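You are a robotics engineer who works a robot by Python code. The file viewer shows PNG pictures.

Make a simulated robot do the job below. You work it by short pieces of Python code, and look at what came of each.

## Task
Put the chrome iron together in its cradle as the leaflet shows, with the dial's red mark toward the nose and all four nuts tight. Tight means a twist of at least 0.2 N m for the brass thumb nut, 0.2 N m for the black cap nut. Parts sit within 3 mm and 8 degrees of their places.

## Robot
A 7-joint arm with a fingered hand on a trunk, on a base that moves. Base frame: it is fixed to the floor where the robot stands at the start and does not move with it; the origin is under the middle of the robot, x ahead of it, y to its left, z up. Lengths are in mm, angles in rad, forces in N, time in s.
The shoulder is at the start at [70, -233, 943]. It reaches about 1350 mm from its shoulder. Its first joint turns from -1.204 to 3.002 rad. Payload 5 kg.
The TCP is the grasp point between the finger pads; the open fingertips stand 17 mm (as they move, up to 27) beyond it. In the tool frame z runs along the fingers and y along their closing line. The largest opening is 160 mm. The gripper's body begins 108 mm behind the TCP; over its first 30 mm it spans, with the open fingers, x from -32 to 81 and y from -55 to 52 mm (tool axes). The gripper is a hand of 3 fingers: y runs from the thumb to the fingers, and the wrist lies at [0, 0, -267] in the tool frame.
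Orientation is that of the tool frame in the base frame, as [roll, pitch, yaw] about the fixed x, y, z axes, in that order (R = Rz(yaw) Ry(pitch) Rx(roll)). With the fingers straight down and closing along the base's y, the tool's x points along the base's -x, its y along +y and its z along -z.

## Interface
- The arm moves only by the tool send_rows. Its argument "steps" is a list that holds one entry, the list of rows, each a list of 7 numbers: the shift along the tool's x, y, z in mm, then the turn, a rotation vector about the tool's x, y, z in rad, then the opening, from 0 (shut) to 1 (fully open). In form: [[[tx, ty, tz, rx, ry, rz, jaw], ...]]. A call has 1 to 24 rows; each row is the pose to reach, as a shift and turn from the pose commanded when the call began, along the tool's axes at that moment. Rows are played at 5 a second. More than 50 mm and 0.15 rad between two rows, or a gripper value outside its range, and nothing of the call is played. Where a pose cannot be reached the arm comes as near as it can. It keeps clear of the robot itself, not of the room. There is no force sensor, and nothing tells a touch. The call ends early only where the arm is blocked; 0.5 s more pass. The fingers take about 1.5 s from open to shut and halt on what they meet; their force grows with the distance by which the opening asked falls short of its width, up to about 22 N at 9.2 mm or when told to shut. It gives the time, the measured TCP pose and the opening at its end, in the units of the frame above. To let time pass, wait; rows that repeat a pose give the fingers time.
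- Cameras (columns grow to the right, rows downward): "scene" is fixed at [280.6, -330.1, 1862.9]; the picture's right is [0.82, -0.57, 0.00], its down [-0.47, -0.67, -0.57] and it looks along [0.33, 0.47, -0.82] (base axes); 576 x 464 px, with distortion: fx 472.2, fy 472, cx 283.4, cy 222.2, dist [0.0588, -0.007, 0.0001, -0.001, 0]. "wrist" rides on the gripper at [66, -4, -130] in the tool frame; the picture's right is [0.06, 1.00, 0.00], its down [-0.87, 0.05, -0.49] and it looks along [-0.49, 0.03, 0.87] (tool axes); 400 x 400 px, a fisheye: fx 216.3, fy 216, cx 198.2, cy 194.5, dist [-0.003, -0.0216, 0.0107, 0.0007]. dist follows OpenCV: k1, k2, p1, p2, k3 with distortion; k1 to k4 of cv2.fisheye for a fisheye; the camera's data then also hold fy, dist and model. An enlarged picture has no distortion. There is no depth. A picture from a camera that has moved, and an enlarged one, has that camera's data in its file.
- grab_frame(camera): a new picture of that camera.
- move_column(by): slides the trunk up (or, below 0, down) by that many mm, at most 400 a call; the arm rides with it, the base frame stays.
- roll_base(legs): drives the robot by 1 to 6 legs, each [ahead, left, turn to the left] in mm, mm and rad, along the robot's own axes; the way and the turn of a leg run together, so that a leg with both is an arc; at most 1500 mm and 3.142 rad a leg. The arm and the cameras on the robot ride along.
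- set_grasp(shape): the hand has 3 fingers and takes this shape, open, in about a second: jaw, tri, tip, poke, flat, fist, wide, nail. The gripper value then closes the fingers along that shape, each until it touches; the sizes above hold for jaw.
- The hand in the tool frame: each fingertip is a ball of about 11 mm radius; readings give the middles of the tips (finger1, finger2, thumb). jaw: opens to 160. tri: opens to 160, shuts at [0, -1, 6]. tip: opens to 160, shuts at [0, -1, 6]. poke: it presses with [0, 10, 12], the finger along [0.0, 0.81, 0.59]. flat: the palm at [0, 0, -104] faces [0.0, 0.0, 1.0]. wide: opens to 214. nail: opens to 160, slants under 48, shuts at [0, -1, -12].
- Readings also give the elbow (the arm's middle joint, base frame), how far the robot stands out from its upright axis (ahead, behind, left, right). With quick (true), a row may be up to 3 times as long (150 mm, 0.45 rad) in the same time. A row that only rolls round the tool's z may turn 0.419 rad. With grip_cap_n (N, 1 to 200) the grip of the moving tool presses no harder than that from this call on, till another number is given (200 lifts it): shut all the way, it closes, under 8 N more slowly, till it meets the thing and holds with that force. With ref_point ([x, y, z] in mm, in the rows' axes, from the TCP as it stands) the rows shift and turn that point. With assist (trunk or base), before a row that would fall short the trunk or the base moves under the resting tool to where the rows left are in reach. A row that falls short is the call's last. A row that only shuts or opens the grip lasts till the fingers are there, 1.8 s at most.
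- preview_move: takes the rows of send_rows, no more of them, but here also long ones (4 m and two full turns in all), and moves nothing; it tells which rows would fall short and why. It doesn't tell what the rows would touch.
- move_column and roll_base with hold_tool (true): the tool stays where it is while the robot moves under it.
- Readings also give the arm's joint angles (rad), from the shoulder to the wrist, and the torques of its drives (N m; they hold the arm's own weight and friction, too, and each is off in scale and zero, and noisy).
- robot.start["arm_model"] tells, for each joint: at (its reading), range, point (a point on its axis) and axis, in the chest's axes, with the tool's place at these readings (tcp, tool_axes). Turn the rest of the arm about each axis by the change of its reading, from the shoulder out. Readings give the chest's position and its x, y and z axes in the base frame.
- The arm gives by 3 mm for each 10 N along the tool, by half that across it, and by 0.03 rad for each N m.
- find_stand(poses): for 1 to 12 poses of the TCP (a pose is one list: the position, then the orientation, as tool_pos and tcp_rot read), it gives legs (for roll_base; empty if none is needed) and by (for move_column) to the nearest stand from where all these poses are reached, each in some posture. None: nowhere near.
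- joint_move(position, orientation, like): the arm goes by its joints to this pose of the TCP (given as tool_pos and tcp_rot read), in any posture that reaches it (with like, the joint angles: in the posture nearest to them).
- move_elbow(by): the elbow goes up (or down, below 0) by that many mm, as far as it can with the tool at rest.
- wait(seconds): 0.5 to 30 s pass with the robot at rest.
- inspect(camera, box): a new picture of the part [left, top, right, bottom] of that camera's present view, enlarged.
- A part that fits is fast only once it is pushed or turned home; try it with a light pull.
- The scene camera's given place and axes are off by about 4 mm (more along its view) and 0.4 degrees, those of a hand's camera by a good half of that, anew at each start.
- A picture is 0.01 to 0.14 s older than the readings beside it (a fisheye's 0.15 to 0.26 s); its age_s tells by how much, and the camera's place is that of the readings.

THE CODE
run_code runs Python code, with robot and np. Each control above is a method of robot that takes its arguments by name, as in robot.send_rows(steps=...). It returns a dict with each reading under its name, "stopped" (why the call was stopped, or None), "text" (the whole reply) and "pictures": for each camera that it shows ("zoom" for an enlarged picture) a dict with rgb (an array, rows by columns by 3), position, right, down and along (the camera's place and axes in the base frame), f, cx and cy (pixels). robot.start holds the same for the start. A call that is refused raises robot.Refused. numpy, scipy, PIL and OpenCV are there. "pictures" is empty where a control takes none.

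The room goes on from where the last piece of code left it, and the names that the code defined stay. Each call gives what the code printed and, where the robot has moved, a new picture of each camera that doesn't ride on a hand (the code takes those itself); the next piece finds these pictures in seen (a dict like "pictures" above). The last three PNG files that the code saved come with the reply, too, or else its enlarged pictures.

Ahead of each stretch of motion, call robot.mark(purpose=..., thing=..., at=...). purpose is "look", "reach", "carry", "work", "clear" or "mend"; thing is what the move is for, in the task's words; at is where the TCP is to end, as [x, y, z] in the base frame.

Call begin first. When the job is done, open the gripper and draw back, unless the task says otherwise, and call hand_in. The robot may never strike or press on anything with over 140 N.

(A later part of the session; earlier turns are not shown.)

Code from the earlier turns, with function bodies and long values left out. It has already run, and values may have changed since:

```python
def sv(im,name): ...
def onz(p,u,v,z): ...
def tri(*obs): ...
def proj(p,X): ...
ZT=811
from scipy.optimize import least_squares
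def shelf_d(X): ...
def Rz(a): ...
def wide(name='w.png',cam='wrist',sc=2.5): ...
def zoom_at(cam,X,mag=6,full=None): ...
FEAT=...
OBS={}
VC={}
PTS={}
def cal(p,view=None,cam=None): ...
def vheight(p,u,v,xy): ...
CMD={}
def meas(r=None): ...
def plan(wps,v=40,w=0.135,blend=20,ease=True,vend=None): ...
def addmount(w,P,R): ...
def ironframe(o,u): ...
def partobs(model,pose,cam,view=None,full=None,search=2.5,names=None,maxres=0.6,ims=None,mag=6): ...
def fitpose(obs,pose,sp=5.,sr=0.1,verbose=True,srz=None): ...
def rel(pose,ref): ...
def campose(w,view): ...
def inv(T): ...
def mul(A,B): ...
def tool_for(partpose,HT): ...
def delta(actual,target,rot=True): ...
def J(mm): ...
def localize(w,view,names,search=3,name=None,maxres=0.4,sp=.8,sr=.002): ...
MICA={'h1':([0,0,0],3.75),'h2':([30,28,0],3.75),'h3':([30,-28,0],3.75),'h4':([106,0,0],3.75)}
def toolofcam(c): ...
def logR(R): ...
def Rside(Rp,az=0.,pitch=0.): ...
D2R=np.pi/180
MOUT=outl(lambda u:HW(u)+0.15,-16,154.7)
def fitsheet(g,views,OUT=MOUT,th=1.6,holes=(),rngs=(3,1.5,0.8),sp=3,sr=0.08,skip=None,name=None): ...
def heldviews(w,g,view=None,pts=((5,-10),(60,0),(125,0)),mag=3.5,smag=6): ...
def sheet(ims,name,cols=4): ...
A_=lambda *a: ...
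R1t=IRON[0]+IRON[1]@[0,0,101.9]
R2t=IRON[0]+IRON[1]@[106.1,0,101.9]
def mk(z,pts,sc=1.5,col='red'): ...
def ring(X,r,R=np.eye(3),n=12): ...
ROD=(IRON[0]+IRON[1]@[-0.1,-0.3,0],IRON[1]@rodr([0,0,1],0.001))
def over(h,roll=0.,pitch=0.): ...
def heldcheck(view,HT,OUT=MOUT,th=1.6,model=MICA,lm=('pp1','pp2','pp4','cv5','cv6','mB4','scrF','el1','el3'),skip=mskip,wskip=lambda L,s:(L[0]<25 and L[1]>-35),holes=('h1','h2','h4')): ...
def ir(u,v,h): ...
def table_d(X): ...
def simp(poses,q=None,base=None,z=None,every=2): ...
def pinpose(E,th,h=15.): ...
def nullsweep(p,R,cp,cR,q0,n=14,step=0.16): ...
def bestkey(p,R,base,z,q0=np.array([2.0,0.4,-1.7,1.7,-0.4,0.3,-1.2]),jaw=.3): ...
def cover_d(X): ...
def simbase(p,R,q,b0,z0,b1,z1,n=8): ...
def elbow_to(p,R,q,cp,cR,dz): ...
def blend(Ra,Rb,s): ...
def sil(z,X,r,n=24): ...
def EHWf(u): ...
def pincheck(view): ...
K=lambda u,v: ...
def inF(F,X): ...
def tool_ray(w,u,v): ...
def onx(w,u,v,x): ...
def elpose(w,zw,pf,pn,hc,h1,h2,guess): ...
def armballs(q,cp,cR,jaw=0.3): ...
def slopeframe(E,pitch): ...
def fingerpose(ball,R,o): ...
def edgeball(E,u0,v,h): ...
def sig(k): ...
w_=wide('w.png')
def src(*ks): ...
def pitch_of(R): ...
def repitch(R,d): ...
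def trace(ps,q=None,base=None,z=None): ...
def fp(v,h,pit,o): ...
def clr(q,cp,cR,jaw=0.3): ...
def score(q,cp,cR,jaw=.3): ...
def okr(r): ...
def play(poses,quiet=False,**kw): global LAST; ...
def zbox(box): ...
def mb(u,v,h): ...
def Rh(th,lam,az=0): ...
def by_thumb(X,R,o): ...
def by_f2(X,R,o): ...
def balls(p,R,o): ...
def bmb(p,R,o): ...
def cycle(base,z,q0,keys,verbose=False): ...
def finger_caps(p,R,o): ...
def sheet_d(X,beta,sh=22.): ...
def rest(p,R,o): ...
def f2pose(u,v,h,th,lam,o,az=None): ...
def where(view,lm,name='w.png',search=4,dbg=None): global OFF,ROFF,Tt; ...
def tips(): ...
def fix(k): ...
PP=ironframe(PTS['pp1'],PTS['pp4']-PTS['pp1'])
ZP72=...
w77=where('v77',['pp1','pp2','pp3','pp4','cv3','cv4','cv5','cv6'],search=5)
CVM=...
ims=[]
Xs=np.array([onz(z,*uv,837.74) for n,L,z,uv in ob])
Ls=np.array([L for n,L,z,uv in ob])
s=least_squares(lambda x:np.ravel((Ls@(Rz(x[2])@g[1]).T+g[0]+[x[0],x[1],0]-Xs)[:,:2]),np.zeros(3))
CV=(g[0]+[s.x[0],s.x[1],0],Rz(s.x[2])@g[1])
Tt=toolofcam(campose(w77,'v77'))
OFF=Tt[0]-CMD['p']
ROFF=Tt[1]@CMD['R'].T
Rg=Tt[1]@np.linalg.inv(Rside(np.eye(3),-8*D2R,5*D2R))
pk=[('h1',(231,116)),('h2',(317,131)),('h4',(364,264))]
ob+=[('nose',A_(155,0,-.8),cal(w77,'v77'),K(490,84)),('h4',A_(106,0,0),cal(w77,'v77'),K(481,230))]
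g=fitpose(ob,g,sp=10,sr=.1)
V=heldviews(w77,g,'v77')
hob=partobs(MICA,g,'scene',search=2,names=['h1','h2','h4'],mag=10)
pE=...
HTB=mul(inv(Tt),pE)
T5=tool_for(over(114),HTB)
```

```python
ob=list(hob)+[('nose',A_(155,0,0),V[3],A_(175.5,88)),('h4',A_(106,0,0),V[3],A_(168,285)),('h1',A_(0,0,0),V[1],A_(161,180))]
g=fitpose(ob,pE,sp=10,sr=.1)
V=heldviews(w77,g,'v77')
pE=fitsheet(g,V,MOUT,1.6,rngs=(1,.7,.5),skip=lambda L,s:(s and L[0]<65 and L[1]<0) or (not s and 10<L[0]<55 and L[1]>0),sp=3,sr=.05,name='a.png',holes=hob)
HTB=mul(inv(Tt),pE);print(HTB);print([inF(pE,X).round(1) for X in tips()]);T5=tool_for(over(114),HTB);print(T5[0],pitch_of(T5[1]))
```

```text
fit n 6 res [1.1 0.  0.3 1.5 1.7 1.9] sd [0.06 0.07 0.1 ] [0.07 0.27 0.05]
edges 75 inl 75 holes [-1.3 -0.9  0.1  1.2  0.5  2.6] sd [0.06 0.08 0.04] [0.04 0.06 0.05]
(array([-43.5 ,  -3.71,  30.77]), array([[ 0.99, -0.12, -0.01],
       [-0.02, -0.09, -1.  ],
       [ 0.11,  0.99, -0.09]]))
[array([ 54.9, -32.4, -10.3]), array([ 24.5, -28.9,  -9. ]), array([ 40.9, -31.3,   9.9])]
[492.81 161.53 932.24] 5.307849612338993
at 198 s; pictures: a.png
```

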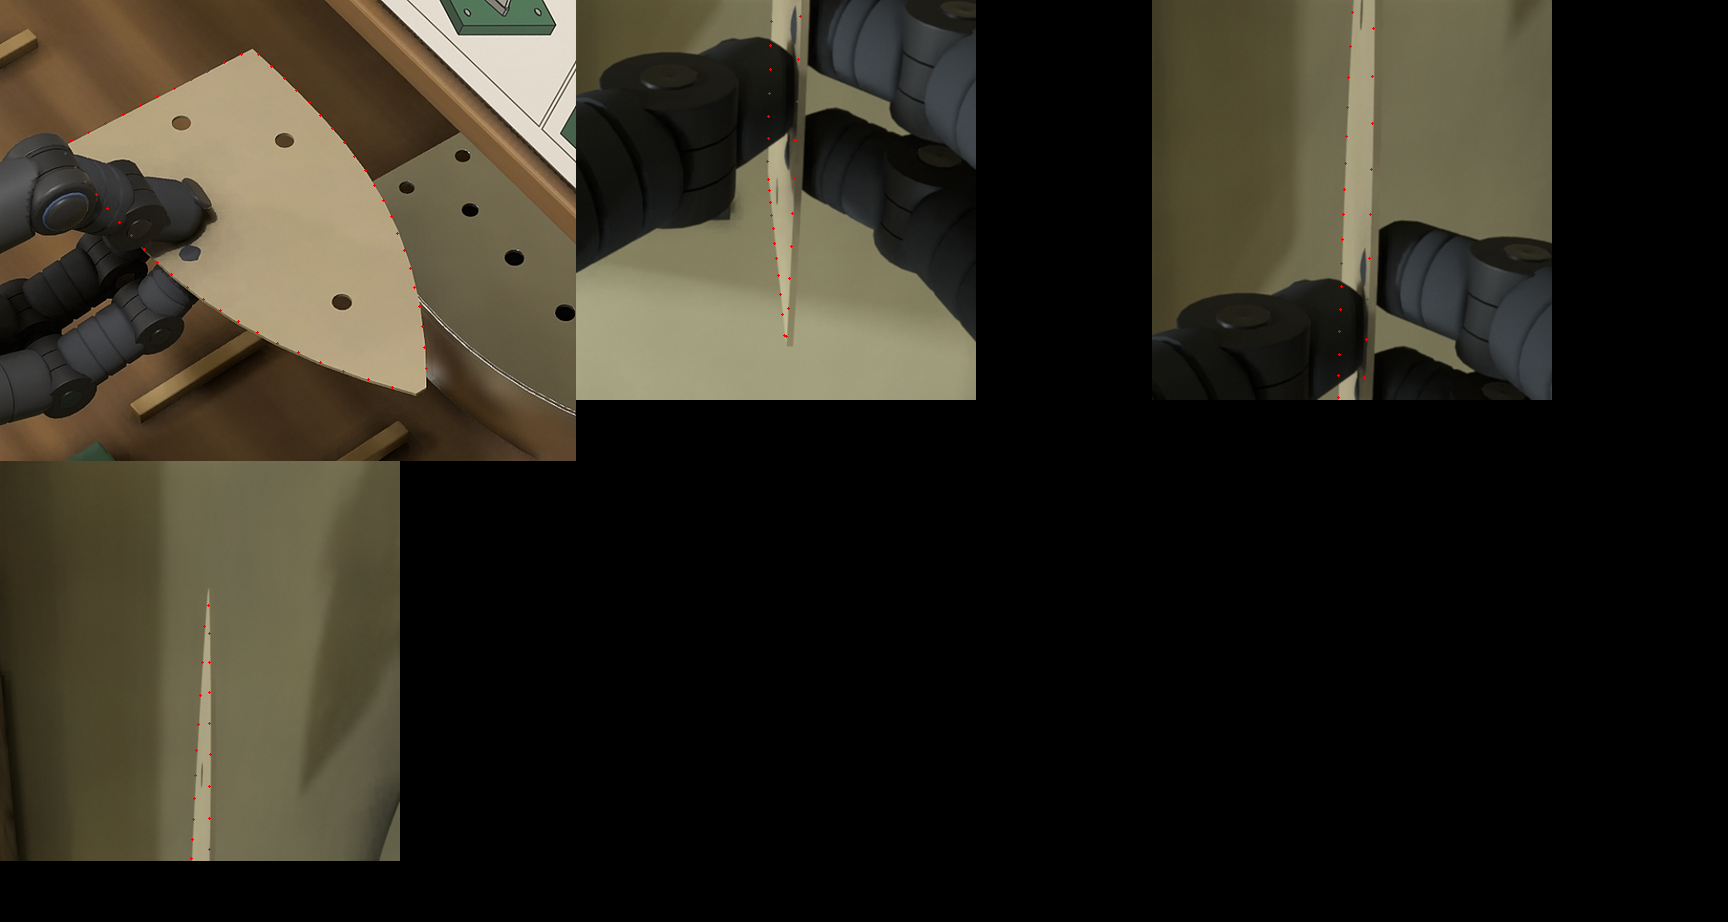

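```python
Rf=ROFF.T@T5[1];pf_=T5[0]-A_(4.5,1.5,-1.5)
ps=plan([(A_(512,170,1003),Rf,0,35),(pf_+[2,0,22],Rf,0,28),(pf_,Rf,0,12)],v=35,w=.1);q1=simp(ps,every=0)
r=play(ps+[ps[-1]]*2)
skB=lambda L,s:(s and L[0]<65 and L[1]<0);wskB=lambda L,s:(10<L[0]<55 and L[1]>0)
LMB=('pp1','pp2','pp3','pp4','cv4','cv5','cv6','scrF')
w78,Tt,pE,pS=heldcheck('v78',HTB,MOUT,1.6,MICA,lm=LMB,skip=skB,wskip=wskB)
```

```text
worst {'shelf': 119, 'wall': 310, 'rods': 24, 'table': 75, 'back': 140, 'cover': 238, 'm': 25}
t 199.8 pos [493.0, 158.5, 937.3] rot [-1.668, 0.006, -1.64] open 0.4 stopped None
  q [ 1.42  0.86 -0.41  1.94 -1.12  0.04 -1.36] elbow [-85.5, 171.1, 610.8] base [206.4, 906.3, -0.982] chest z 636.4 shelf: 550.0 465.0 253.0
  err [ 4.69 -1.53  3.56] [-0.23  0.3  -0.12] {'shelf': 232, 'wall': 408, 'rods': 80, 'table': 65, 'back': 140, 'cover': 305}
loc v78 ['pp1', 'pp2', 'pp3', 'pp4', 'cv5', 'cv6', 'scrF'] res [0.3 0.2 0.4 0.1 0.2 0.5 0.6] world corr [-0.54  0.03  1.2 ] [-0.05 -0.11 -0.02] sd [0.79 0.78 0.32]
edges 55 inl 55 holes [] sd [0.31 0.29 0.04] [0.04 0.06 0.17]
wrist h1 [  0.84  -0.89 117.91] h4 [  0.74  -1.3  118.25] rot [-0.18 -0.18 -0.22]
edges 37 inl 36 holes [-1.4  0.2  0.1  0.5  0.3  1.4] sd [0.05 0.07 0.02] [0.06 0.06 0.06]
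scene h1 [  0.98  -0.32 117.89] h4 [  0.88  -0.56 118.27] rot [-0.17 -0.2  -0.13]
at 200 s; pictures: scene, b.png
```

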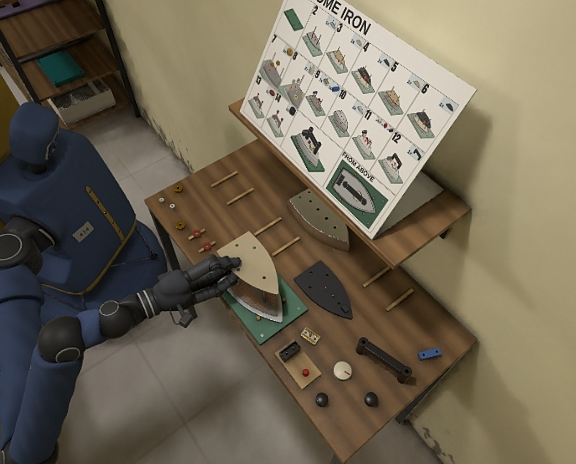

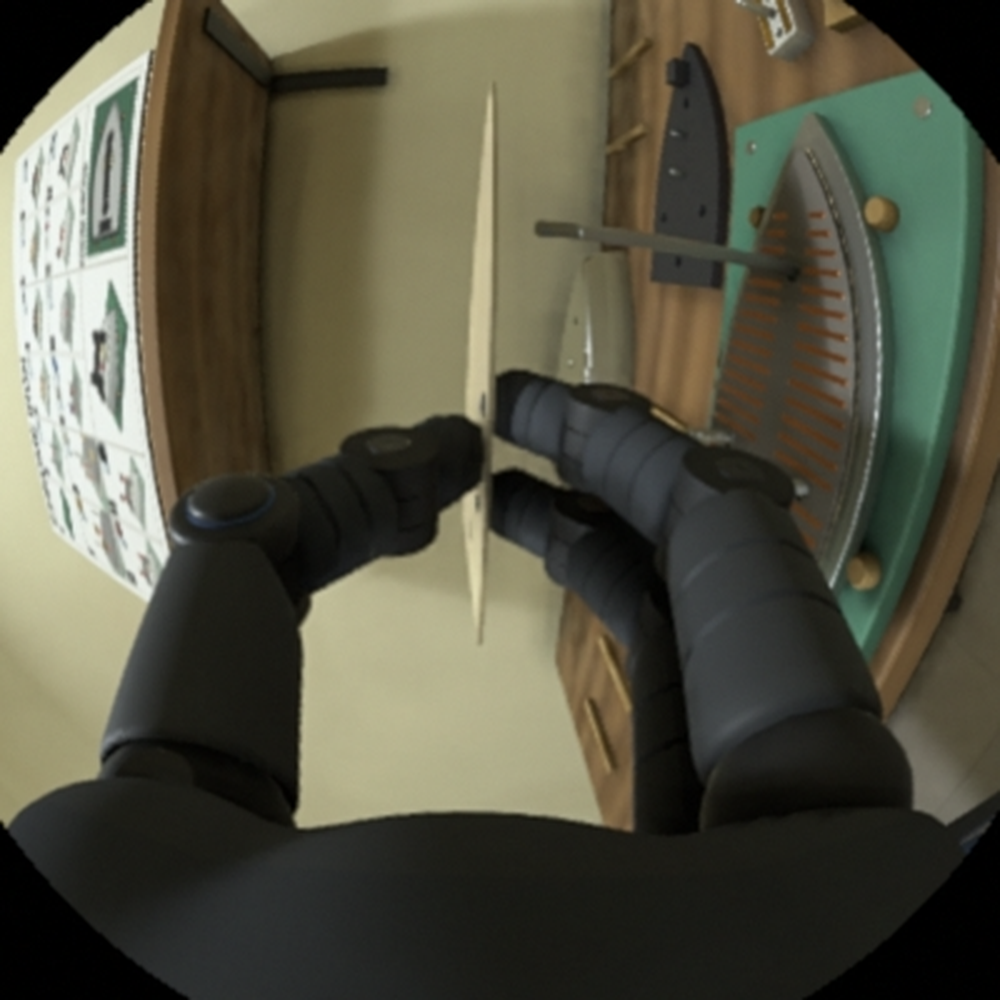

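```python
tg=(over(107)[0]+[0.3,0,0],ROD[1])
p,R=delta(pS,tg);print(p-CMD['p'])
r=play(plan([(p,R,0,6)])+[(p,R,0)]*2)
HTB=mul(inv(Tt),pE)
w79,Tt,pE,pS=heldcheck('v79',HTB,MOUT,1.6,MICA,lm=LMB,skip=skB,wskip=wskB)
print(rel(pS,ROD))
z=cal(zoom_at('scene',R2t,mag=16));z1=cal(zoom_at('scene',R1t,mag=16))
sheet([mk(z1,ring(R1t,2.5,n=16),sc=1),mk(z,ring(R2t,2.5,n=16),sc=1)],'b.png',2)
```

```text
[  0.41   0.97 -11.15]
t 200.9 pos [492.4, 162.3, 923.0] rot [-1.664, 0.016, -1.632] open 0.4 stopped None
  q [ 1.38  0.87 -0.41  1.96 -1.1   0.04 -1.36] elbow [-91.6, 176.8, 601.4] base [206.4, 906.3, -0.982] chest z 636.4 shelf: 554.0 469.0 261.0
  err [3.68 1.29 0.41] [0.12 0.2  0.15] {'shelf': 237, 'wall': 408, 'rods': 79, 'table': 53, 'back': 136, 'cover': 302}
loc v79 ['pp1', 'pp2', 'pp3', 'pp4', 'scrF'] res [0.1 0.2 0.3 0.2 0.4] world corr [0.93 0.88 0.28] [-0.   -0.25 -0.18] sd [0.82 0.77 0.55]
edges 55 inl 55 holes [] sd [0.31 0.28 0.04] [0.04 0.06 0.17]
wrist h1 [ -1.18  -0.17 105.48] h4 [ -1.28   0.15 104.66] rot [0.08 0.44 0.18]
edges 37 inl 36 holes [-2.3  0.3  0.1  0.2  1.3  2.5] sd [0.05 0.07 0.02] [0.07 0.06 0.07]
scene h1 [ -1.02   0.15 105.44] h4 [ -1.13   0.76 104.7 ] rot [0.07 0.4  0.33]
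(array([ -0.92,   0.45, 105.44]), array([0.07, 0.4 , 0.27]))
at 201 s; pictures: scene, b.png
```

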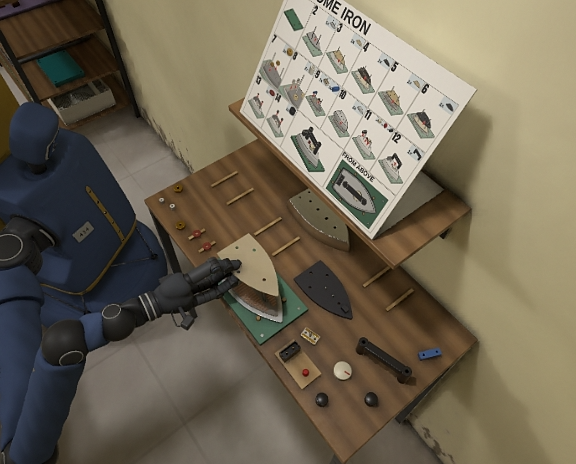

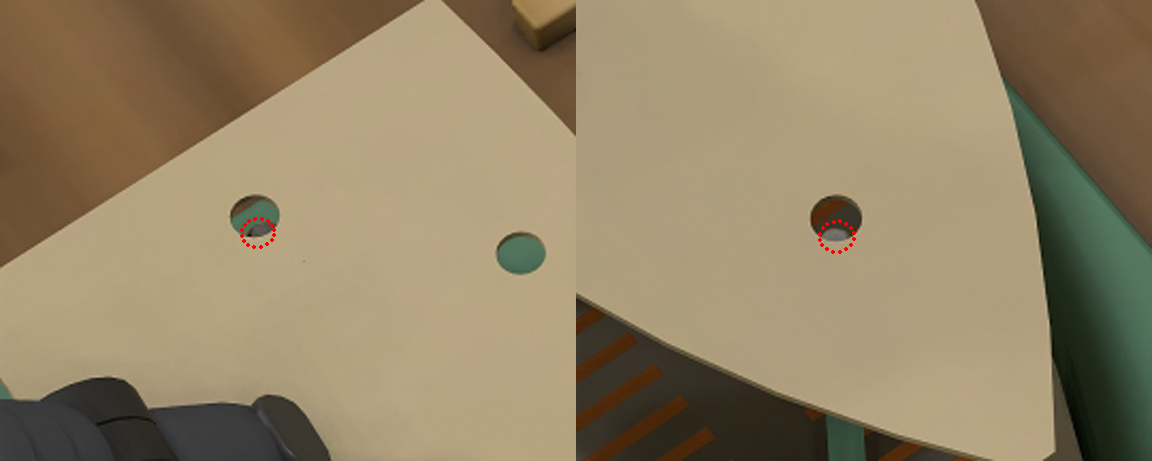

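```python
p=CMD['p']+ROD[1]@[0.8,-0.6,0];R=CMD['R']
ps=plan([(p+[0,0,-0.5],R,0,3),(p+[0,0,-7],R,0,4),(p+[0,0,-20],R,0,8)],v=5)
r=play(ps+[ps[-1]])
w80=wide('b.png')
z=cal(zoom_at('scene',ir(55,0,85),mag=6));sv(z['rgb'],'c.png')
pl=CMD['p']+[0,0,-25];zb=R[:,2]*[1,1,0];zb/=np.linalg.norm(zb)
_=simp(plan([(pl,R,0,9),(pl-zb*38,R,J(10),20),(pl-zb*48+[0,0,15],R,J(18),20)]),every=0)
```

```text
t 202.2 pos [492.2, 161.7, 904.3] rot [-1.664, 0.016, -1.632] open 0.4 stopped None
  q [ 1.34  0.88 -0.39  1.98 -1.09  0.04 -1.36] elbow [-96.7, 177.8, 585.6] base [206.4, 906.3, -0.982] chest z 633.0 shelf: 562.0 478.0 277.0
  err [4.04 1.52 1.71] [0.12 0.2  0.15] {'shelf': 248, 'wall': 409, 'rods': 80, 'table': 35, 'back': 130, 'cover': 301}
worst {'shelf': 264, 'wall': 412, 'rods': 78, 'table': 26, 'back': 78, 'cover': 303, 'm': 38}
at 202 s; pictures: scene, b.png, c.png
```

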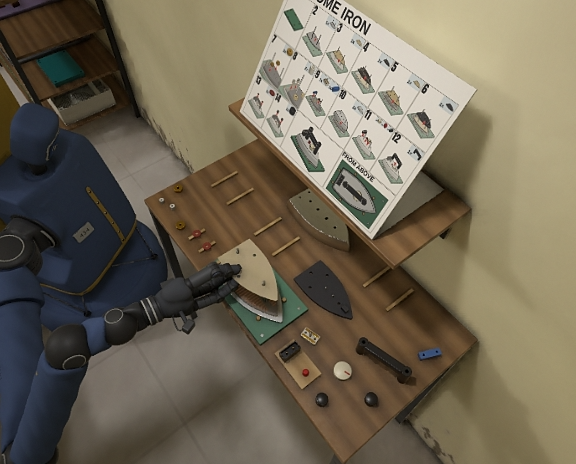

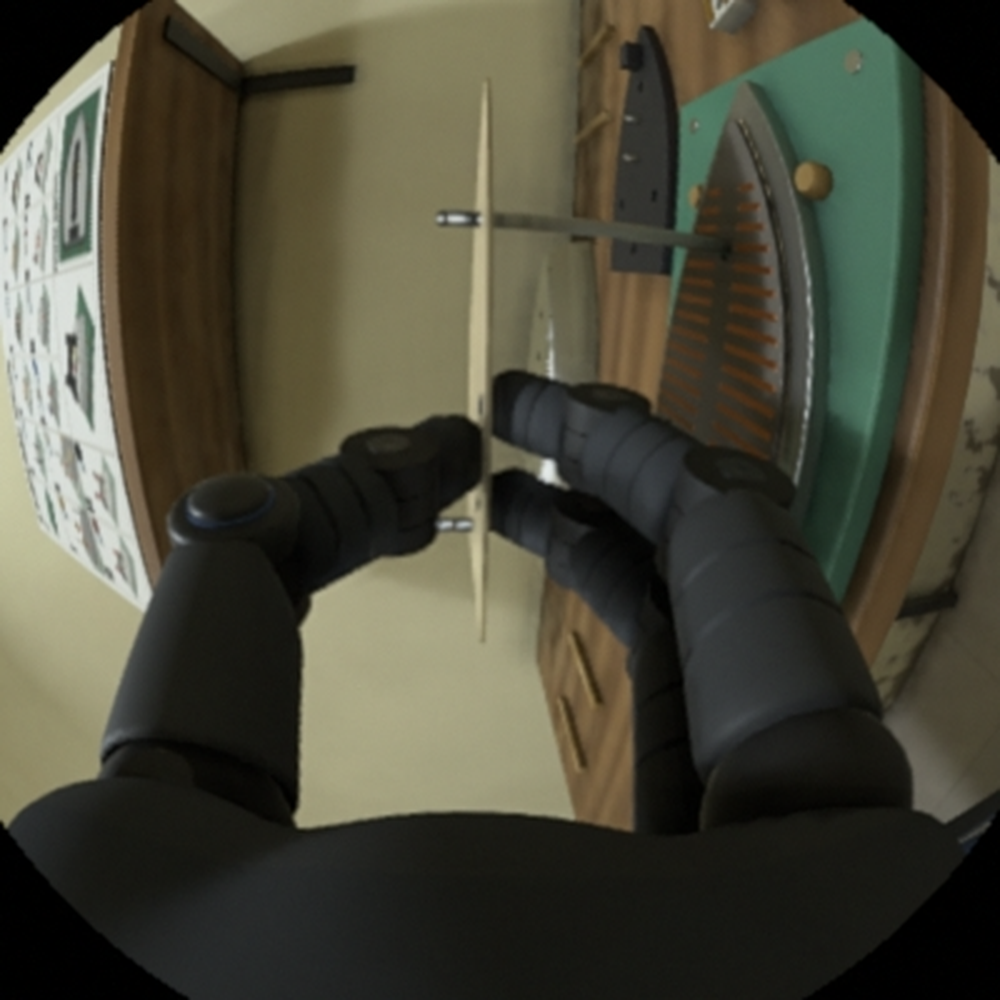

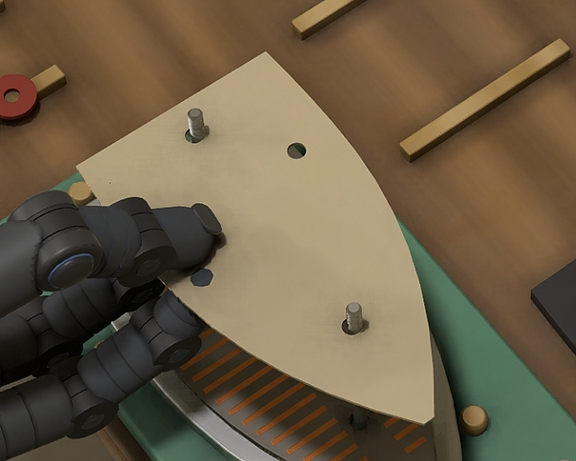

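```python
pl=CMD['p']+[0,0,-28]
r=play(plan([(pl,R,0,9)],v=9),quiet=True)
robot.mark(purpose='clear',thing='mica sheet',at=[float(x) for x in pl-zb*48+[0,0,18]])
ps=plan([(pl,R,J(7),5),(pl-zb*32,R,J(9),22),(pl-zb*46+[0,0,18],R,J(20),22)],v=20)
r=play(ps+[ps[-1]])
w81=wide('b.png')
z=cal(zoom_at('scene',ir(55,0,20),mag=6));sv(z['rgb'],'c.png')
```

```text
t 205.0 pos [447.1, 165.3, 892.5] rot [-1.664, 0.016, -1.632] open 19.2 stopped None
  q [ 1.28  0.96 -0.33  2.02 -1.07  0.1  -1.35] elbow [-143.4, 193.6, 573.4] base [206.5, 906.3, -0.982] chest z 633.0 shelf: 607.0 523.0 314.0
  err [ 4.85  2.25 -0.09] [0.12 0.2  0.15] {'shelf': 292, 'wall': 453, 'rods': 121, 'table': 58, 'back': 84, 'cover': 345}
at 205 s; pictures: scene, b.png, c.png
```

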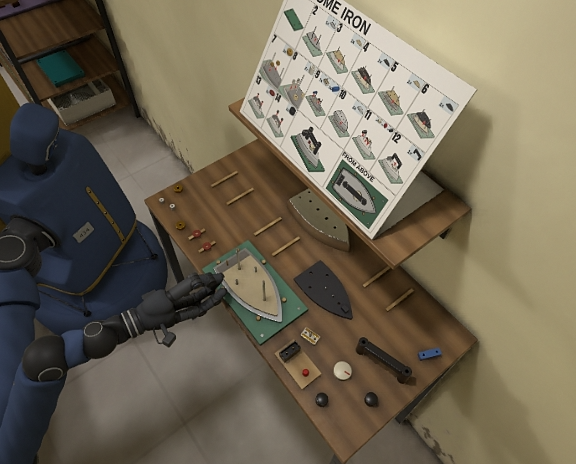

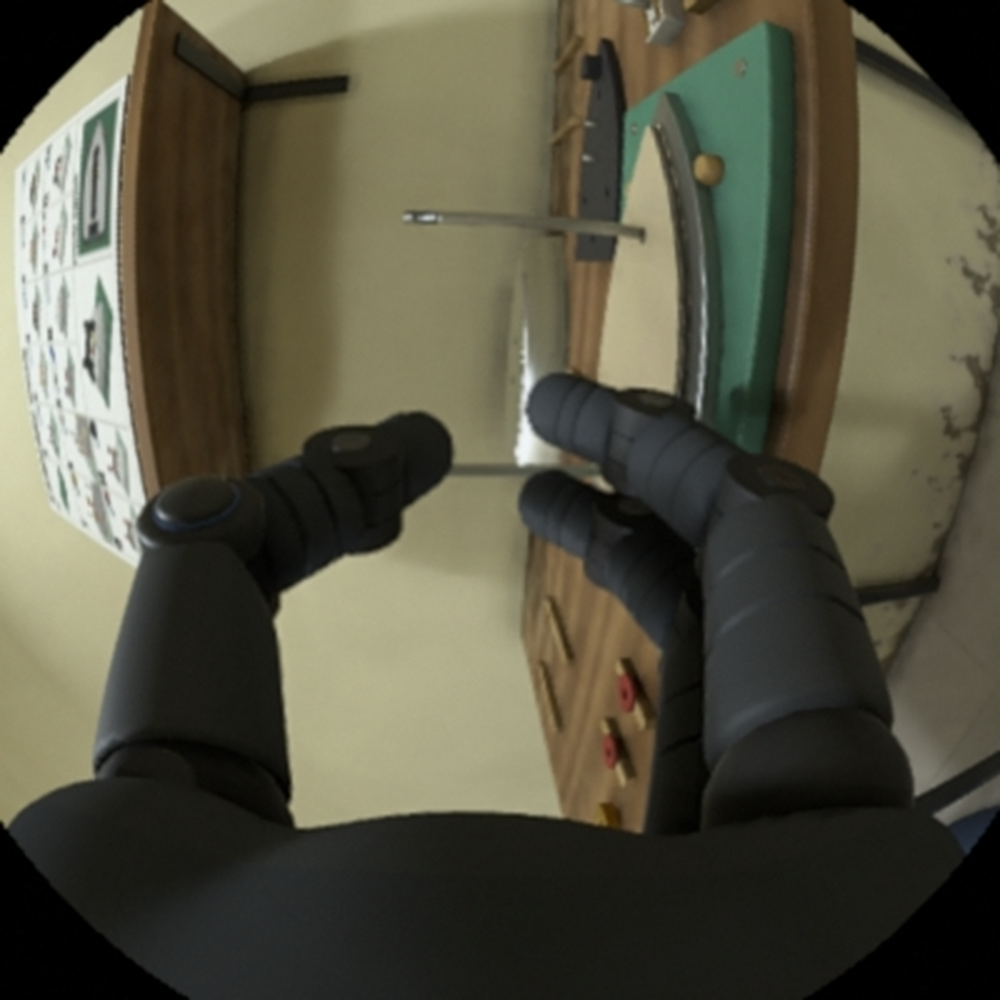

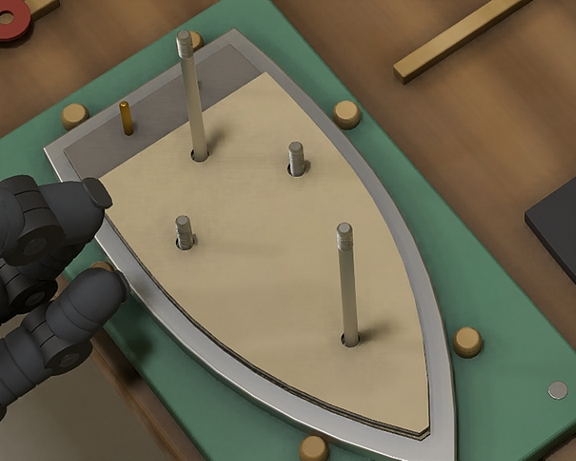

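```python
addmount(w81,*meas());localize(w81,'v81',['pp1','pp2','pp3','pp4','scrF','scrN','wash1','wash2'],search=4,maxres=.7,sp=2,sr=.004,name='dbg.png')
fc=cal(w81,'v81')
zs=cal(zoom_at('scene',PP[0]+PP[1]@[90,0,5],mag=10));zw=cal(zoom_at('wrist',PP[0]+PP[1]@[95,0,5],mag=7,full=fc),'v81')
sheet([mk(z,[],sc=1.5) for z in (zs,zw)],'a.png',2)
sheet([mk(z,[],sc=1.5) for z in ZP72],'b.png',3)
zs2=cal(zoom_at('scene',PP[0]+PP[1]@[65,0,5],mag=6));sheet([mk(zs2,[PP[0]+PP[1]@L for L,T,N in MOUT],sc=1.5)],'c.png',1)
```

```text
loc v81 ['pp1', 'pp2', 'pp3', 'scrF', 'scrN', 'wash1', 'wash2'] res [0.1 0.2 0.5 0.2 0.1 0.2 0.2] world corr [1.62 0.87 0.27] [-0.13 -0.15  0.01] sd [0.34 0.48 0.14]
at 205 s; pictures: a.png, b.png, c.png
```

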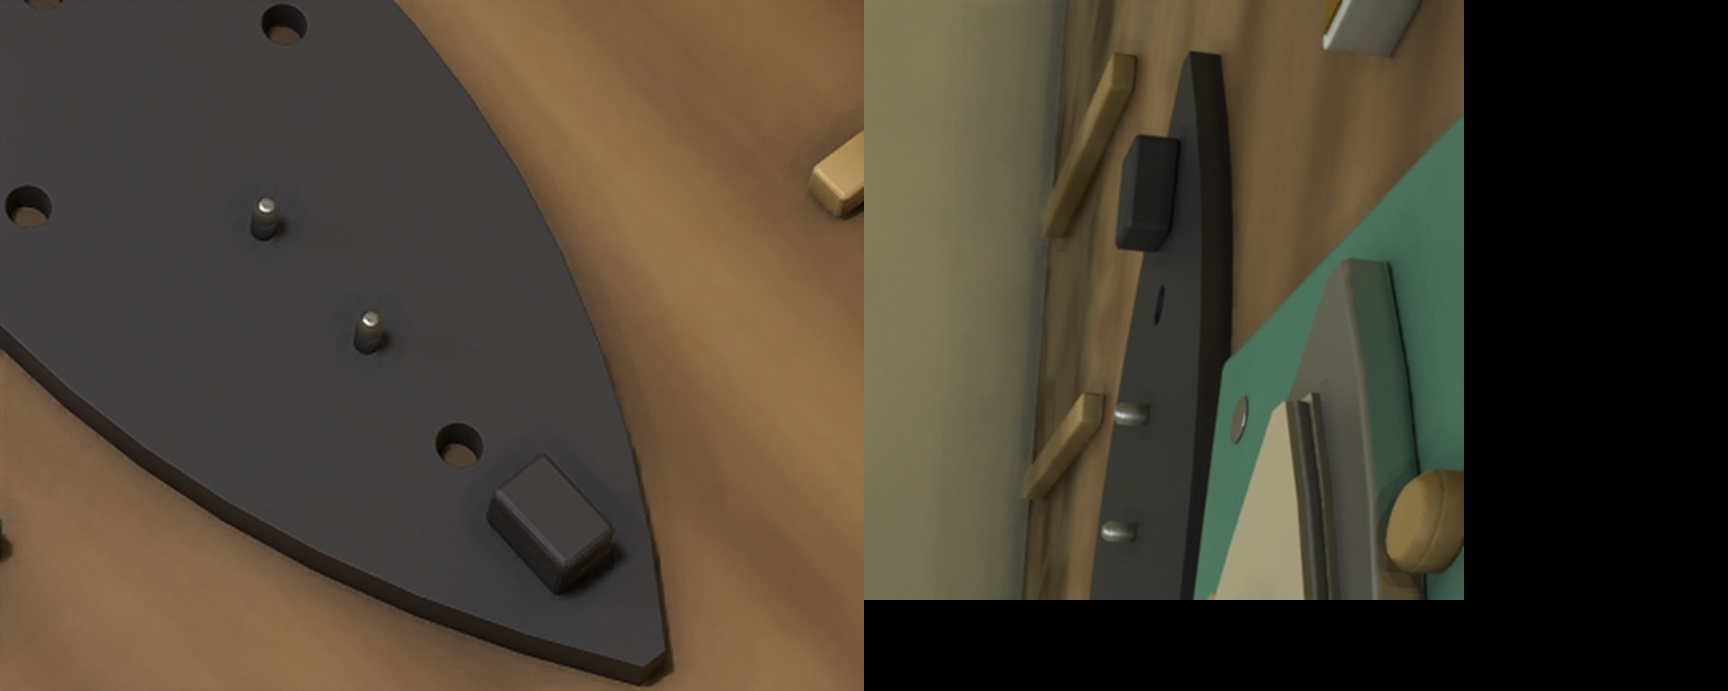

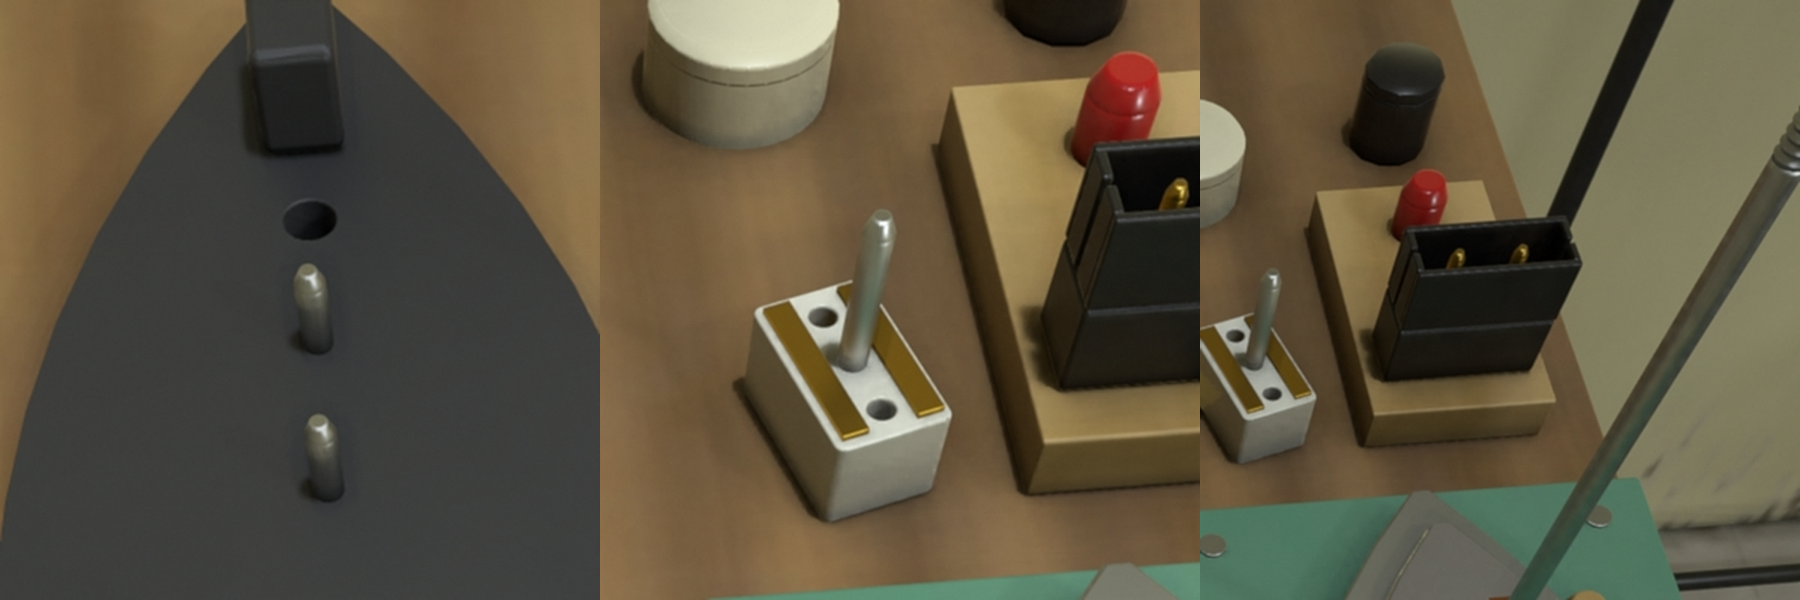

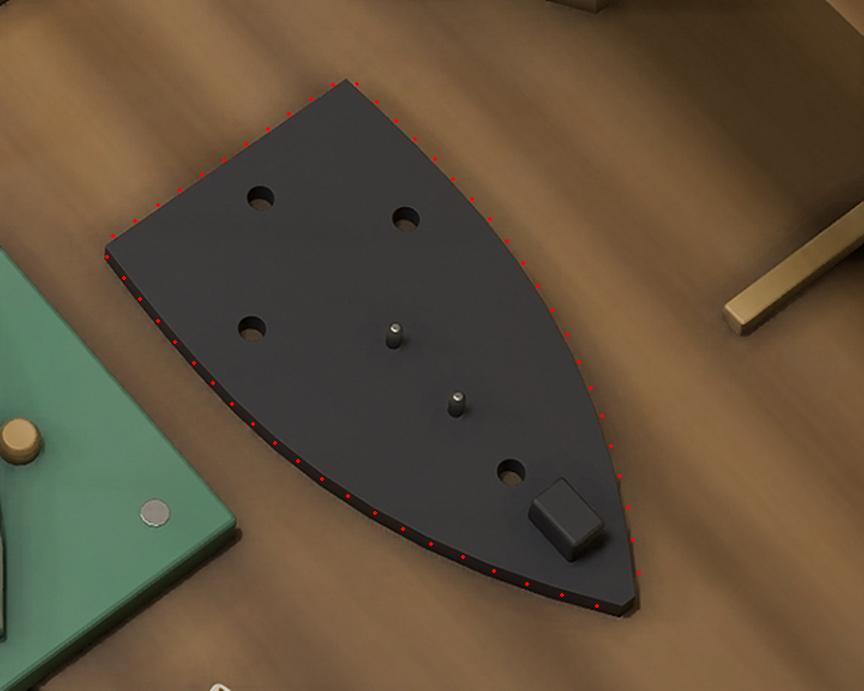

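```python
k15=lambda z,u,v:(z,(u+.5)/1.5-.5,(v+.5)/1.5-.5)
for nm,o in (('pin1 top',[k15(zs,267,204),k15(zw,1103-864,531),k15(ZP72[0],319,421)]),('pin2 top',[k15(zs,371,318),k15(zw,1116-864,413),k15(ZP72[0],308,270)]),('lug corner',[k15(zs,494,495),k15(zw,1126-864,247),k15(ZP72[0],331,50)]),('lug corner2',[k15(zs,566,566),k15(zw,1141-864,136)])):
    X,e=tri(*o);print(nm,inF(PP,X).round(1),e)
for nm,u,v in (('heel far',346,80),('heel near',106,245),('nose a',622,607),('nose b',635,596),('far',525,268),('far',440,165),('near',235,400),('near',330,478)): print(nm,inF(PP,onz(*k15(zs2,u,v),PP[0][2])).round(1))
print('cradle edge',inF(PP,onz(*k15(zs2,237,521),811)).round(1),inF(PP,onz(*k15(zs2,0,249),811)).round(1))
zt=cal(zoom_at('scene',A_(545,-50,815),mag=7));sheet([mk(zt,[],sc=2)],'a.png',1)
```

```text
pin1 top [56.8  0.   8.9] [0.2, 0.24, 0.24]
pin2 top [82.7  0.1  8.7] [0.21, 0.39, 0.36]
lug corner [116.9  -5.1  11.2] [2.01, 2.59, 1.2]
lug corner2 [135.   -4.4  10. ] [0.19, 0.19]
heel far [-14.6  43.8   0. ]
heel near [-14.8 -43.5   0. ]
nose a [152.5  -2.5   0. ]
nose b [152.3   2.3   0. ]
far [61.7 44.2  0. ]
far [22.7 46.9  0. ]
near [ 43.7 -45.2   0. ]
near [ 77.1 -39.7   0. ]
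cradle edge [ 72.6 -68.5   3.4] [-30.4 -68.8   3.4]
at 205 s; pictures: a.png
```

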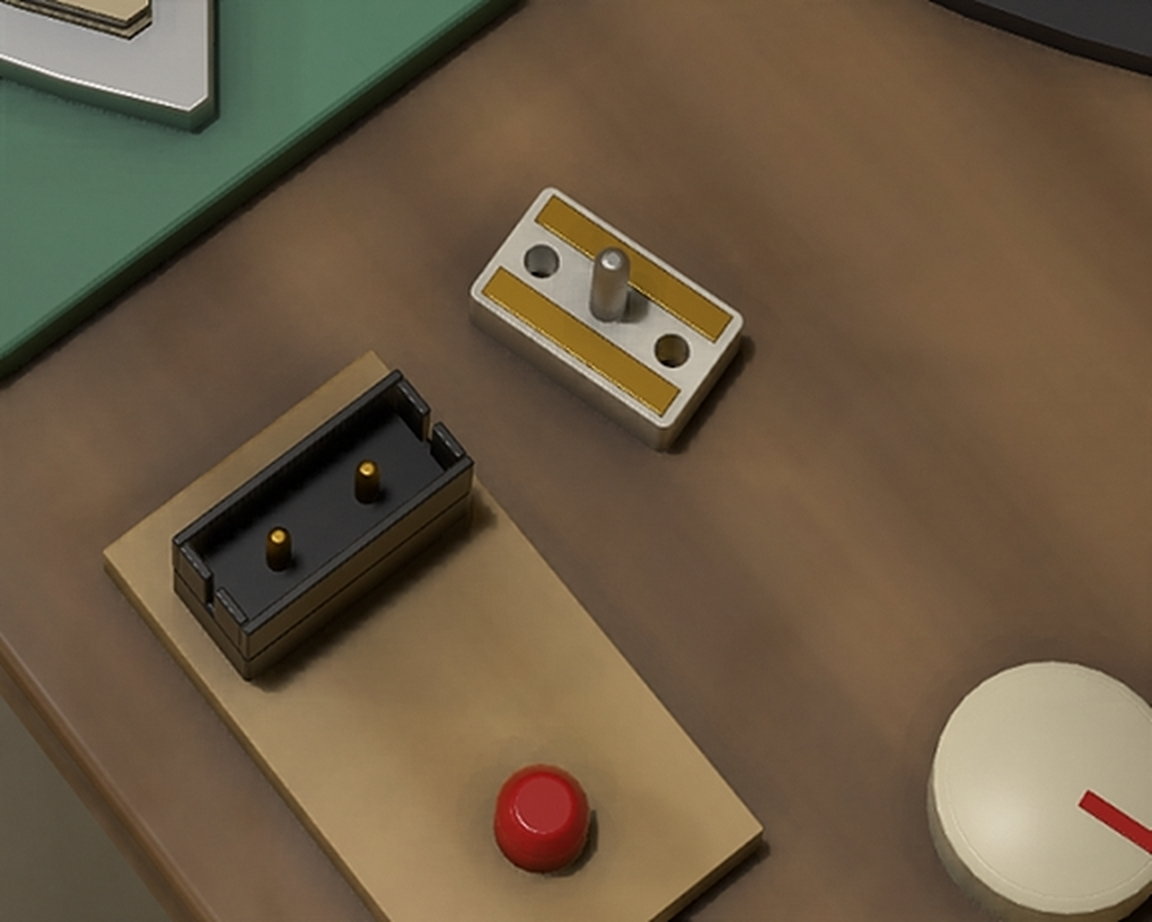

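```python
k2=lambda z,u,v:(z,(u+.5)/2-.5,(v+.5)/2-.5)
X1,e1=tri(k2(zt,541,260),k15(ZP72[1],881-600,409));X2,e2=tri(k2(zt,672,350),k15(ZP72[1],822-600,317));X3,e3=tri(k2(zt,612,261),k15(ZP72[1],882-600,215))
print('thermo holes',X1,X2,e1,e2,np.linalg.norm(X1-X2),'shaft top',X3,e3)
TH=ironframe((X1+X2)/2,(X2-X1)*[1,1,0]);cs=[onz(*k2(zt,u,v),X1[2]) for u,v in ((550,184),(747,320),(665,431),(467,291))];print([inF(TH,c).round(1) for c in cs])
def PHW(u): return np.interp(u,[-14.7,5,22.7,35,45,62,77,90,110,120,130,140,152.5],[43.6,45.4,46.2,46.1,45.4,43.4,40.1,36.3,28.4,23.4,17.8,11.5,2.5])
uu=np.linspace(-14.7,152.5,400);print('com',((uu*PHW(uu)).sum()*2*.419*8+2200*126)/((PHW(uu)).sum()*2*.419*8+2200))
PO=np.array([[u,s*PHW(u)] for u in np.linspace(-14.7,152.5,40) for s in (1,-1)]+[[-14.7,v] for v in np.linspace(-43,43,16)])
CR=ironframe(PP[0]+PP[1]@[72.6,-68.5,0],PP[1][:,0])
def boxd(F,lo,hi,X):
    L=(X-F[0][:2])@F[1][:2,:2];d=np.maximum(np.array(lo)-L,L-np.array(hi));return np.hypot(*np.maximum(d,0).T)+np.minimum(d.max(1),0)
def obst(X): return np.min([boxd(CR,[-250,-140],[0,0],X),boxd(TH,[-20,-12],[20,12],X),np.hypot(*(X-[643,-122]).T)-16,np.hypot(*(X-[577,-138]).T)-22],0)
res=[]
for psi in range(0,-95,-5):
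  Rp=Rz(psi*D2R)@PP[1];R2=Rp[:2,:2]
  for cx in range(630,680,3):
    for cy in range(-50,60,4):
        c=A_(cx,cy);d=obst(c+(PO-[56,0])@R2.T).min()
        if d<0.5: continue
        for near in ('thumb','fingers'):
            L=np.array([[0,-44.3-11-4]] if near=='thumb' else [[-15,-45.7-10-4],[15,-41.5-10-4]])
            dd=obst(c+L@R2.T).min()-(14 if near=='thumb' else 12.5)
            if dd<1: continue
            for lam in np.arange(0,12,.5):
                w=np.r_[c+R2[:,0]*273*np.sin(lam*D2R),ZT+10.5+15*np.sin(lam*D2R)+273*np.cos(lam*D2R)]
                if near=='thumb': w[:2]+=R2[:,1]*2
                if shelf_d(w)[0]>=50: res.append((lam,psi,cx,cy,near,round(d),round(dd)));break
res.sort(key=lambda r:r[0])
seen_=set()
for r_ in res:
    if (r_[1],r_[4]) not in seen_: seen_.add((r_[1],r_[4]));print(r_)
```

```text
thermo holes [566.61 -19.02 811.47] [575.11 -43.65 811.33] [0.0, 0.0] [0.0, 0.0] 26.05339637879251 shaft top [570.63 -31.68 831.37] [0.13, 0.13]
[array([-19.3,  11.8,   0.1]), array([20.1, 11.5,  0.1]), array([ 19.8, -12.1,   0.1]), array([-19.8, -11.6,   0.1])]
com 55.31426710508905
(np.float64(0.0), -30, 639, -22, 'thumb', 2, 3)
(np.float64(0.0), -35, 639, -26, 'thumb', 1, 4)
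(np.float64(0.0), -50, 642, -46, 'fingers', 3, 2)
(np.float64(0.0), -55, 642, -50, 'thumb', 2, 14)
(np.float64(0.0), -55, 642, -50, 'fingers', 2, 5)
(np.float64(0.0), -60, 642, -50, 'thumb', 1, 11)
(np.float64(0.0), -60, 642, -50, 'fingers', 1, 9)
(np.float64(0.5), -40, 642, -38, 'thumb', 1, 6)
(np.float64(0.5), -45, 642, -42, 'thumb', 1, 9)
(np.float64(0.5), -50, 642, -46, 'thumb', 3, 13)
(np.float64(1.0), -45, 645, -42, 'fingers', 1, 2)
(np.float64(1.5), -25, 642, -18, 'thumb', 3, 3)
(np.float64(1.5), -65, 648, -50, 'thumb', 2, 12)
(np.float64(1.5), -65, 648, -50, 'fingers', 2, 18)
(np.float64(2.0), -40, 648, -42, 'fingers', 1, 2)
(np.float64(2.0), -70, 651, -50, 'thumb', 1, 15)
(np.float64(2.0), -70, 651, -50, 'fingers', 1, 18)
(np.float64(2.5), -35, 648, -34, 'fingers', 7, 1)
(np.float64(3.5), -75, 657, -50, 'thumb', 2, 23)
(np.float64(3.5), -75, 657, -50, 'fingers', 2, 20)
(np.float64(4.0), -20, 645, -14, 'thumb', 2, 3)
(np.float64(4.0), -30, 651, -34, 'fingers', 1, 1)
(np.float64(4.5), -80, 663, -50, 'thumb', 1, 32)
(np.float64(4.5), -80, 663, -50, 'fingers', 1, 25)
(np.float64(5.0), -25, 651, -26, 'fingers', 3, 1)
(np.float64(6.0), -90, 669, 2, 'thumb', 1, 47)
(np.float64(6.0), -90, 669, 2, 'fingers', 1, 33)
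(np.float64(6.5), -85, 672, -50, 'thumb', 3, 45)
(np.float64(6.5), -85, 672, -50, 'fingers', 3, 35)
(np.float64(7.0), -15, 648, -14, 'thumb', 2, 2)
(np.float64(11.0), -10, 651, -6, 'thumb', 2, 5)
at 205 s; pictures: none, as the robot has not moved
```

```python
Xb,e=tri(k2(zt,373,351),k15(ZP72[1],1041-600,445));print('block corner',Xb,e)
Xb2,e=tri(k2(zt,762,829),k15(ZP72[1],953-600,88));print('block corner',Xb2,e, onz(*k2(zt,104,553),Xb[2]))
zh=cal(zoom_at('scene',A_(650,-160,830),mag=5));sheet([mk(zh,[],sc=2)],'a.png',1)
fc=cal(w81,'v81');print(proj(fc,A_(643,-122,830)),proj(fc,A_(577,-138,810)))
im=[mk(cal(w_,'v60'),[],sc=2.5)] if False else None
for k,v in (('w60','v60'),('w59','v59'),('w58','v58')):
    print(k,v in VC,np.round(globals()[k]['position']))
```

```text
block corner [535.68 -14.75 807.56] [0.02, 0.02]
block corner [ 540.22 -113.54  808.2 ] [0.09, 0.09] [480.32 -17.61 807.56]
[232.87 -27.03] [258.1  -51.77]
w60 False [789. 205. 995.]
w59 False [ 796.  215. 1001.]
w58 False [802. 213. 986.]
at 205 s; pictures: a.png
```

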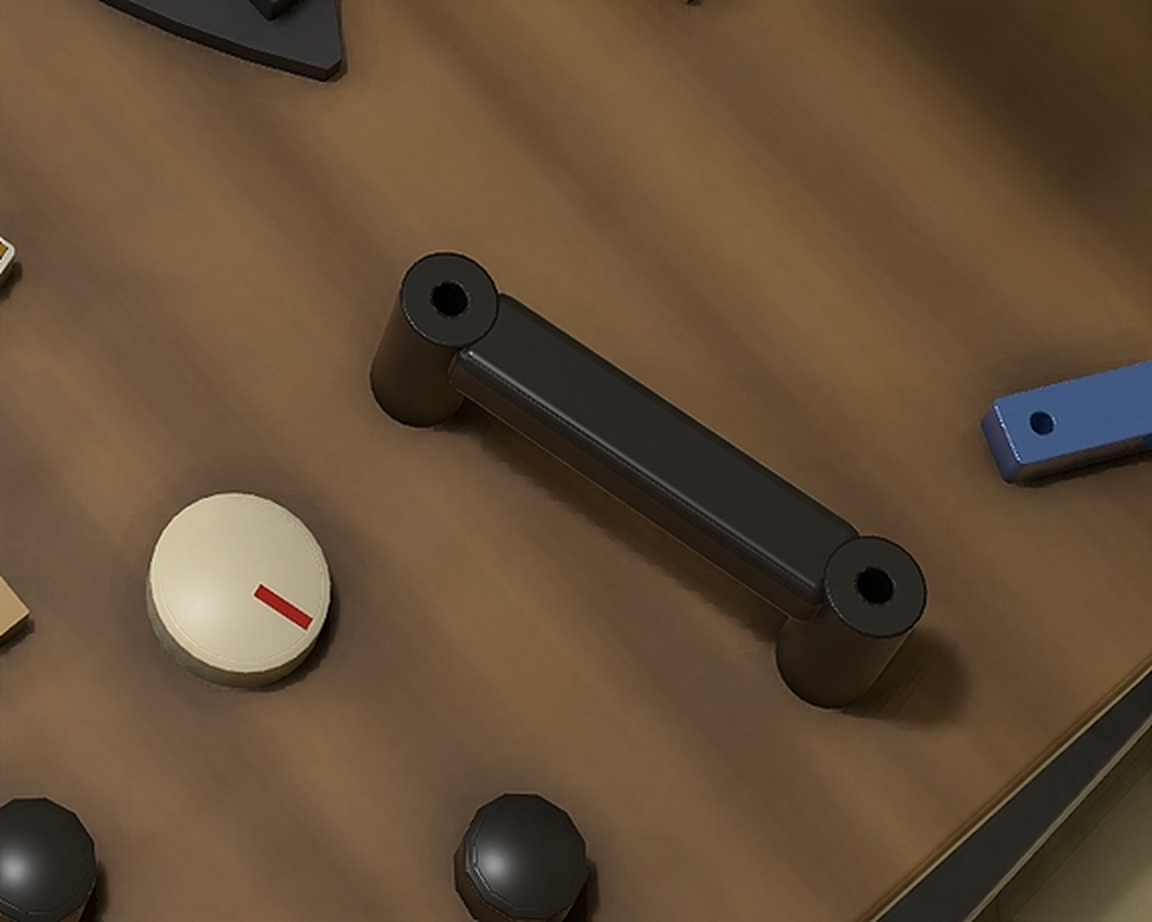

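```python
F1=onz(*k2(zh,418,380),ZT);F2=onz(*k2(zh,826,656),ZT);print('feet',F1,F2,np.linalg.norm(F1-F2),'r',np.linalg.norm(onz(*k2(zh,371,378),ZT)-F1))
T1=vheight(*k2(zh,449,298),F1[:2]);T2=vheight(*k2(zh,875,585),F2[:2]);print(T1,T2)
DL=onz(*k2(zh,236,597),ZT);print('dial',DL,np.linalg.norm(onz(*k2(zh,147,595),ZT)-DL))
def obst(X): return np.min([boxd(CR,[-250,-140],[0,0],X),boxd(TH,[-20,-12],[20,12],X),np.hypot(*(X-F1[:2]).T)-11,np.hypot(*(X-DL[:2]).T)-20,boxd(CR,[38,-125],[140,-70],X)],0)
res=[]
for psi in range(-15,-75,-5):
  Rp=Rz(psi*D2R)@PP[1];R2=Rp[:2,:2]
  for cx in range(636,672,2):
    for cy in range(-70,20,3):
        c=A_(cx,cy);d=obst(c+(PO-[55.3,0])@R2.T).min()
        if d<4: continue
        for near in ('thumb','fingers'):
            L=np.array([[0,-44.3-11-3]] if near=='thumb' else [[-15,-45.7-10-3],[15,-41.5-10-3]])
            dd=obst(c+L@R2.T).min()-(14 if near=='thumb' else 12.5)
            if dd<3: continue
            for lam in np.arange(0,12,.5):
                w=np.r_[c+R2[:,0]*273*np.sin(lam*D2R),ZT+10.5+15*np.sin(lam*D2R)+273*np.cos(lam*D2R)]
                if shelf_d(w)[0]>=50: res.append((float(lam),psi,cx,cy,near,round(d),round(dd)));break
res.sort(key=lambda r:r[0]);seen_=set()
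for r_ in res:
    if (r_[1],r_[4]) not in seen_: seen_.add((r_[1],r_[4]));print(r_)
```

```text
feet [ 648.48 -120.61  799.62] [ 682.23 -220.7   799.62] 105.63407601525692 r 10.779968740558028
[ 648.35 -120.39  850.75] [ 682.24 -220.73  849.5 ]
dial [ 582.67 -135.63  799.62] 19.901769581273452
(0.0, -30, 642, -25, 'thumb', 4, 4)
(0.5, -70, 646, -61, 'thumb', 4, 22)
(0.5, -70, 646, -61, 'fingers', 4, 18)
(1.0, -35, 644, -31, 'thumb', 4, 7)
(1.0, -50, 646, -43, 'thumb', 4, 11)
(1.0, -50, 646, -43, 'fingers', 4, 5)
(1.0, -55, 646, -49, 'thumb', 4, 14)
(1.0, -55, 646, -49, 'fingers', 4, 9)
(1.0, -60, 646, -55, 'thumb', 5, 17)
(1.0, -60, 646, -55, 'fingers', 5, 11)
(1.0, -65, 646, -58, 'thumb', 5, 19)
(1.0, -65, 646, -58, 'fingers', 5, 15)
(1.5, -25, 644, -19, 'thumb', 5, 4)
(1.5, -40, 646, -31, 'thumb', 5, 6)
(1.5, -45, 646, -37, 'thumb', 4, 8)
(3.0, -45, 652, -37, 'fingers', 6, 3)
(4.0, -40, 654, -37, 'fingers', 4, 4)
(4.5, -20, 648, -19, 'thumb', 6, 4)
(4.5, -35, 654, -37, 'fingers', 5, 6)
(5.0, -25, 654, -70, 'fingers', 5, 7)
(5.0, -30, 654, -34, 'fingers', 6, 5)
(6.5, -20, 654, -67, 'fingers', 6, 4)
(7.0, -15, 650, -16, 'thumb', 4, 4)
(9.0, -15, 656, -61, 'fingers', 7, 4)
at 205 s; pictures: none, as the robot has not moved
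```

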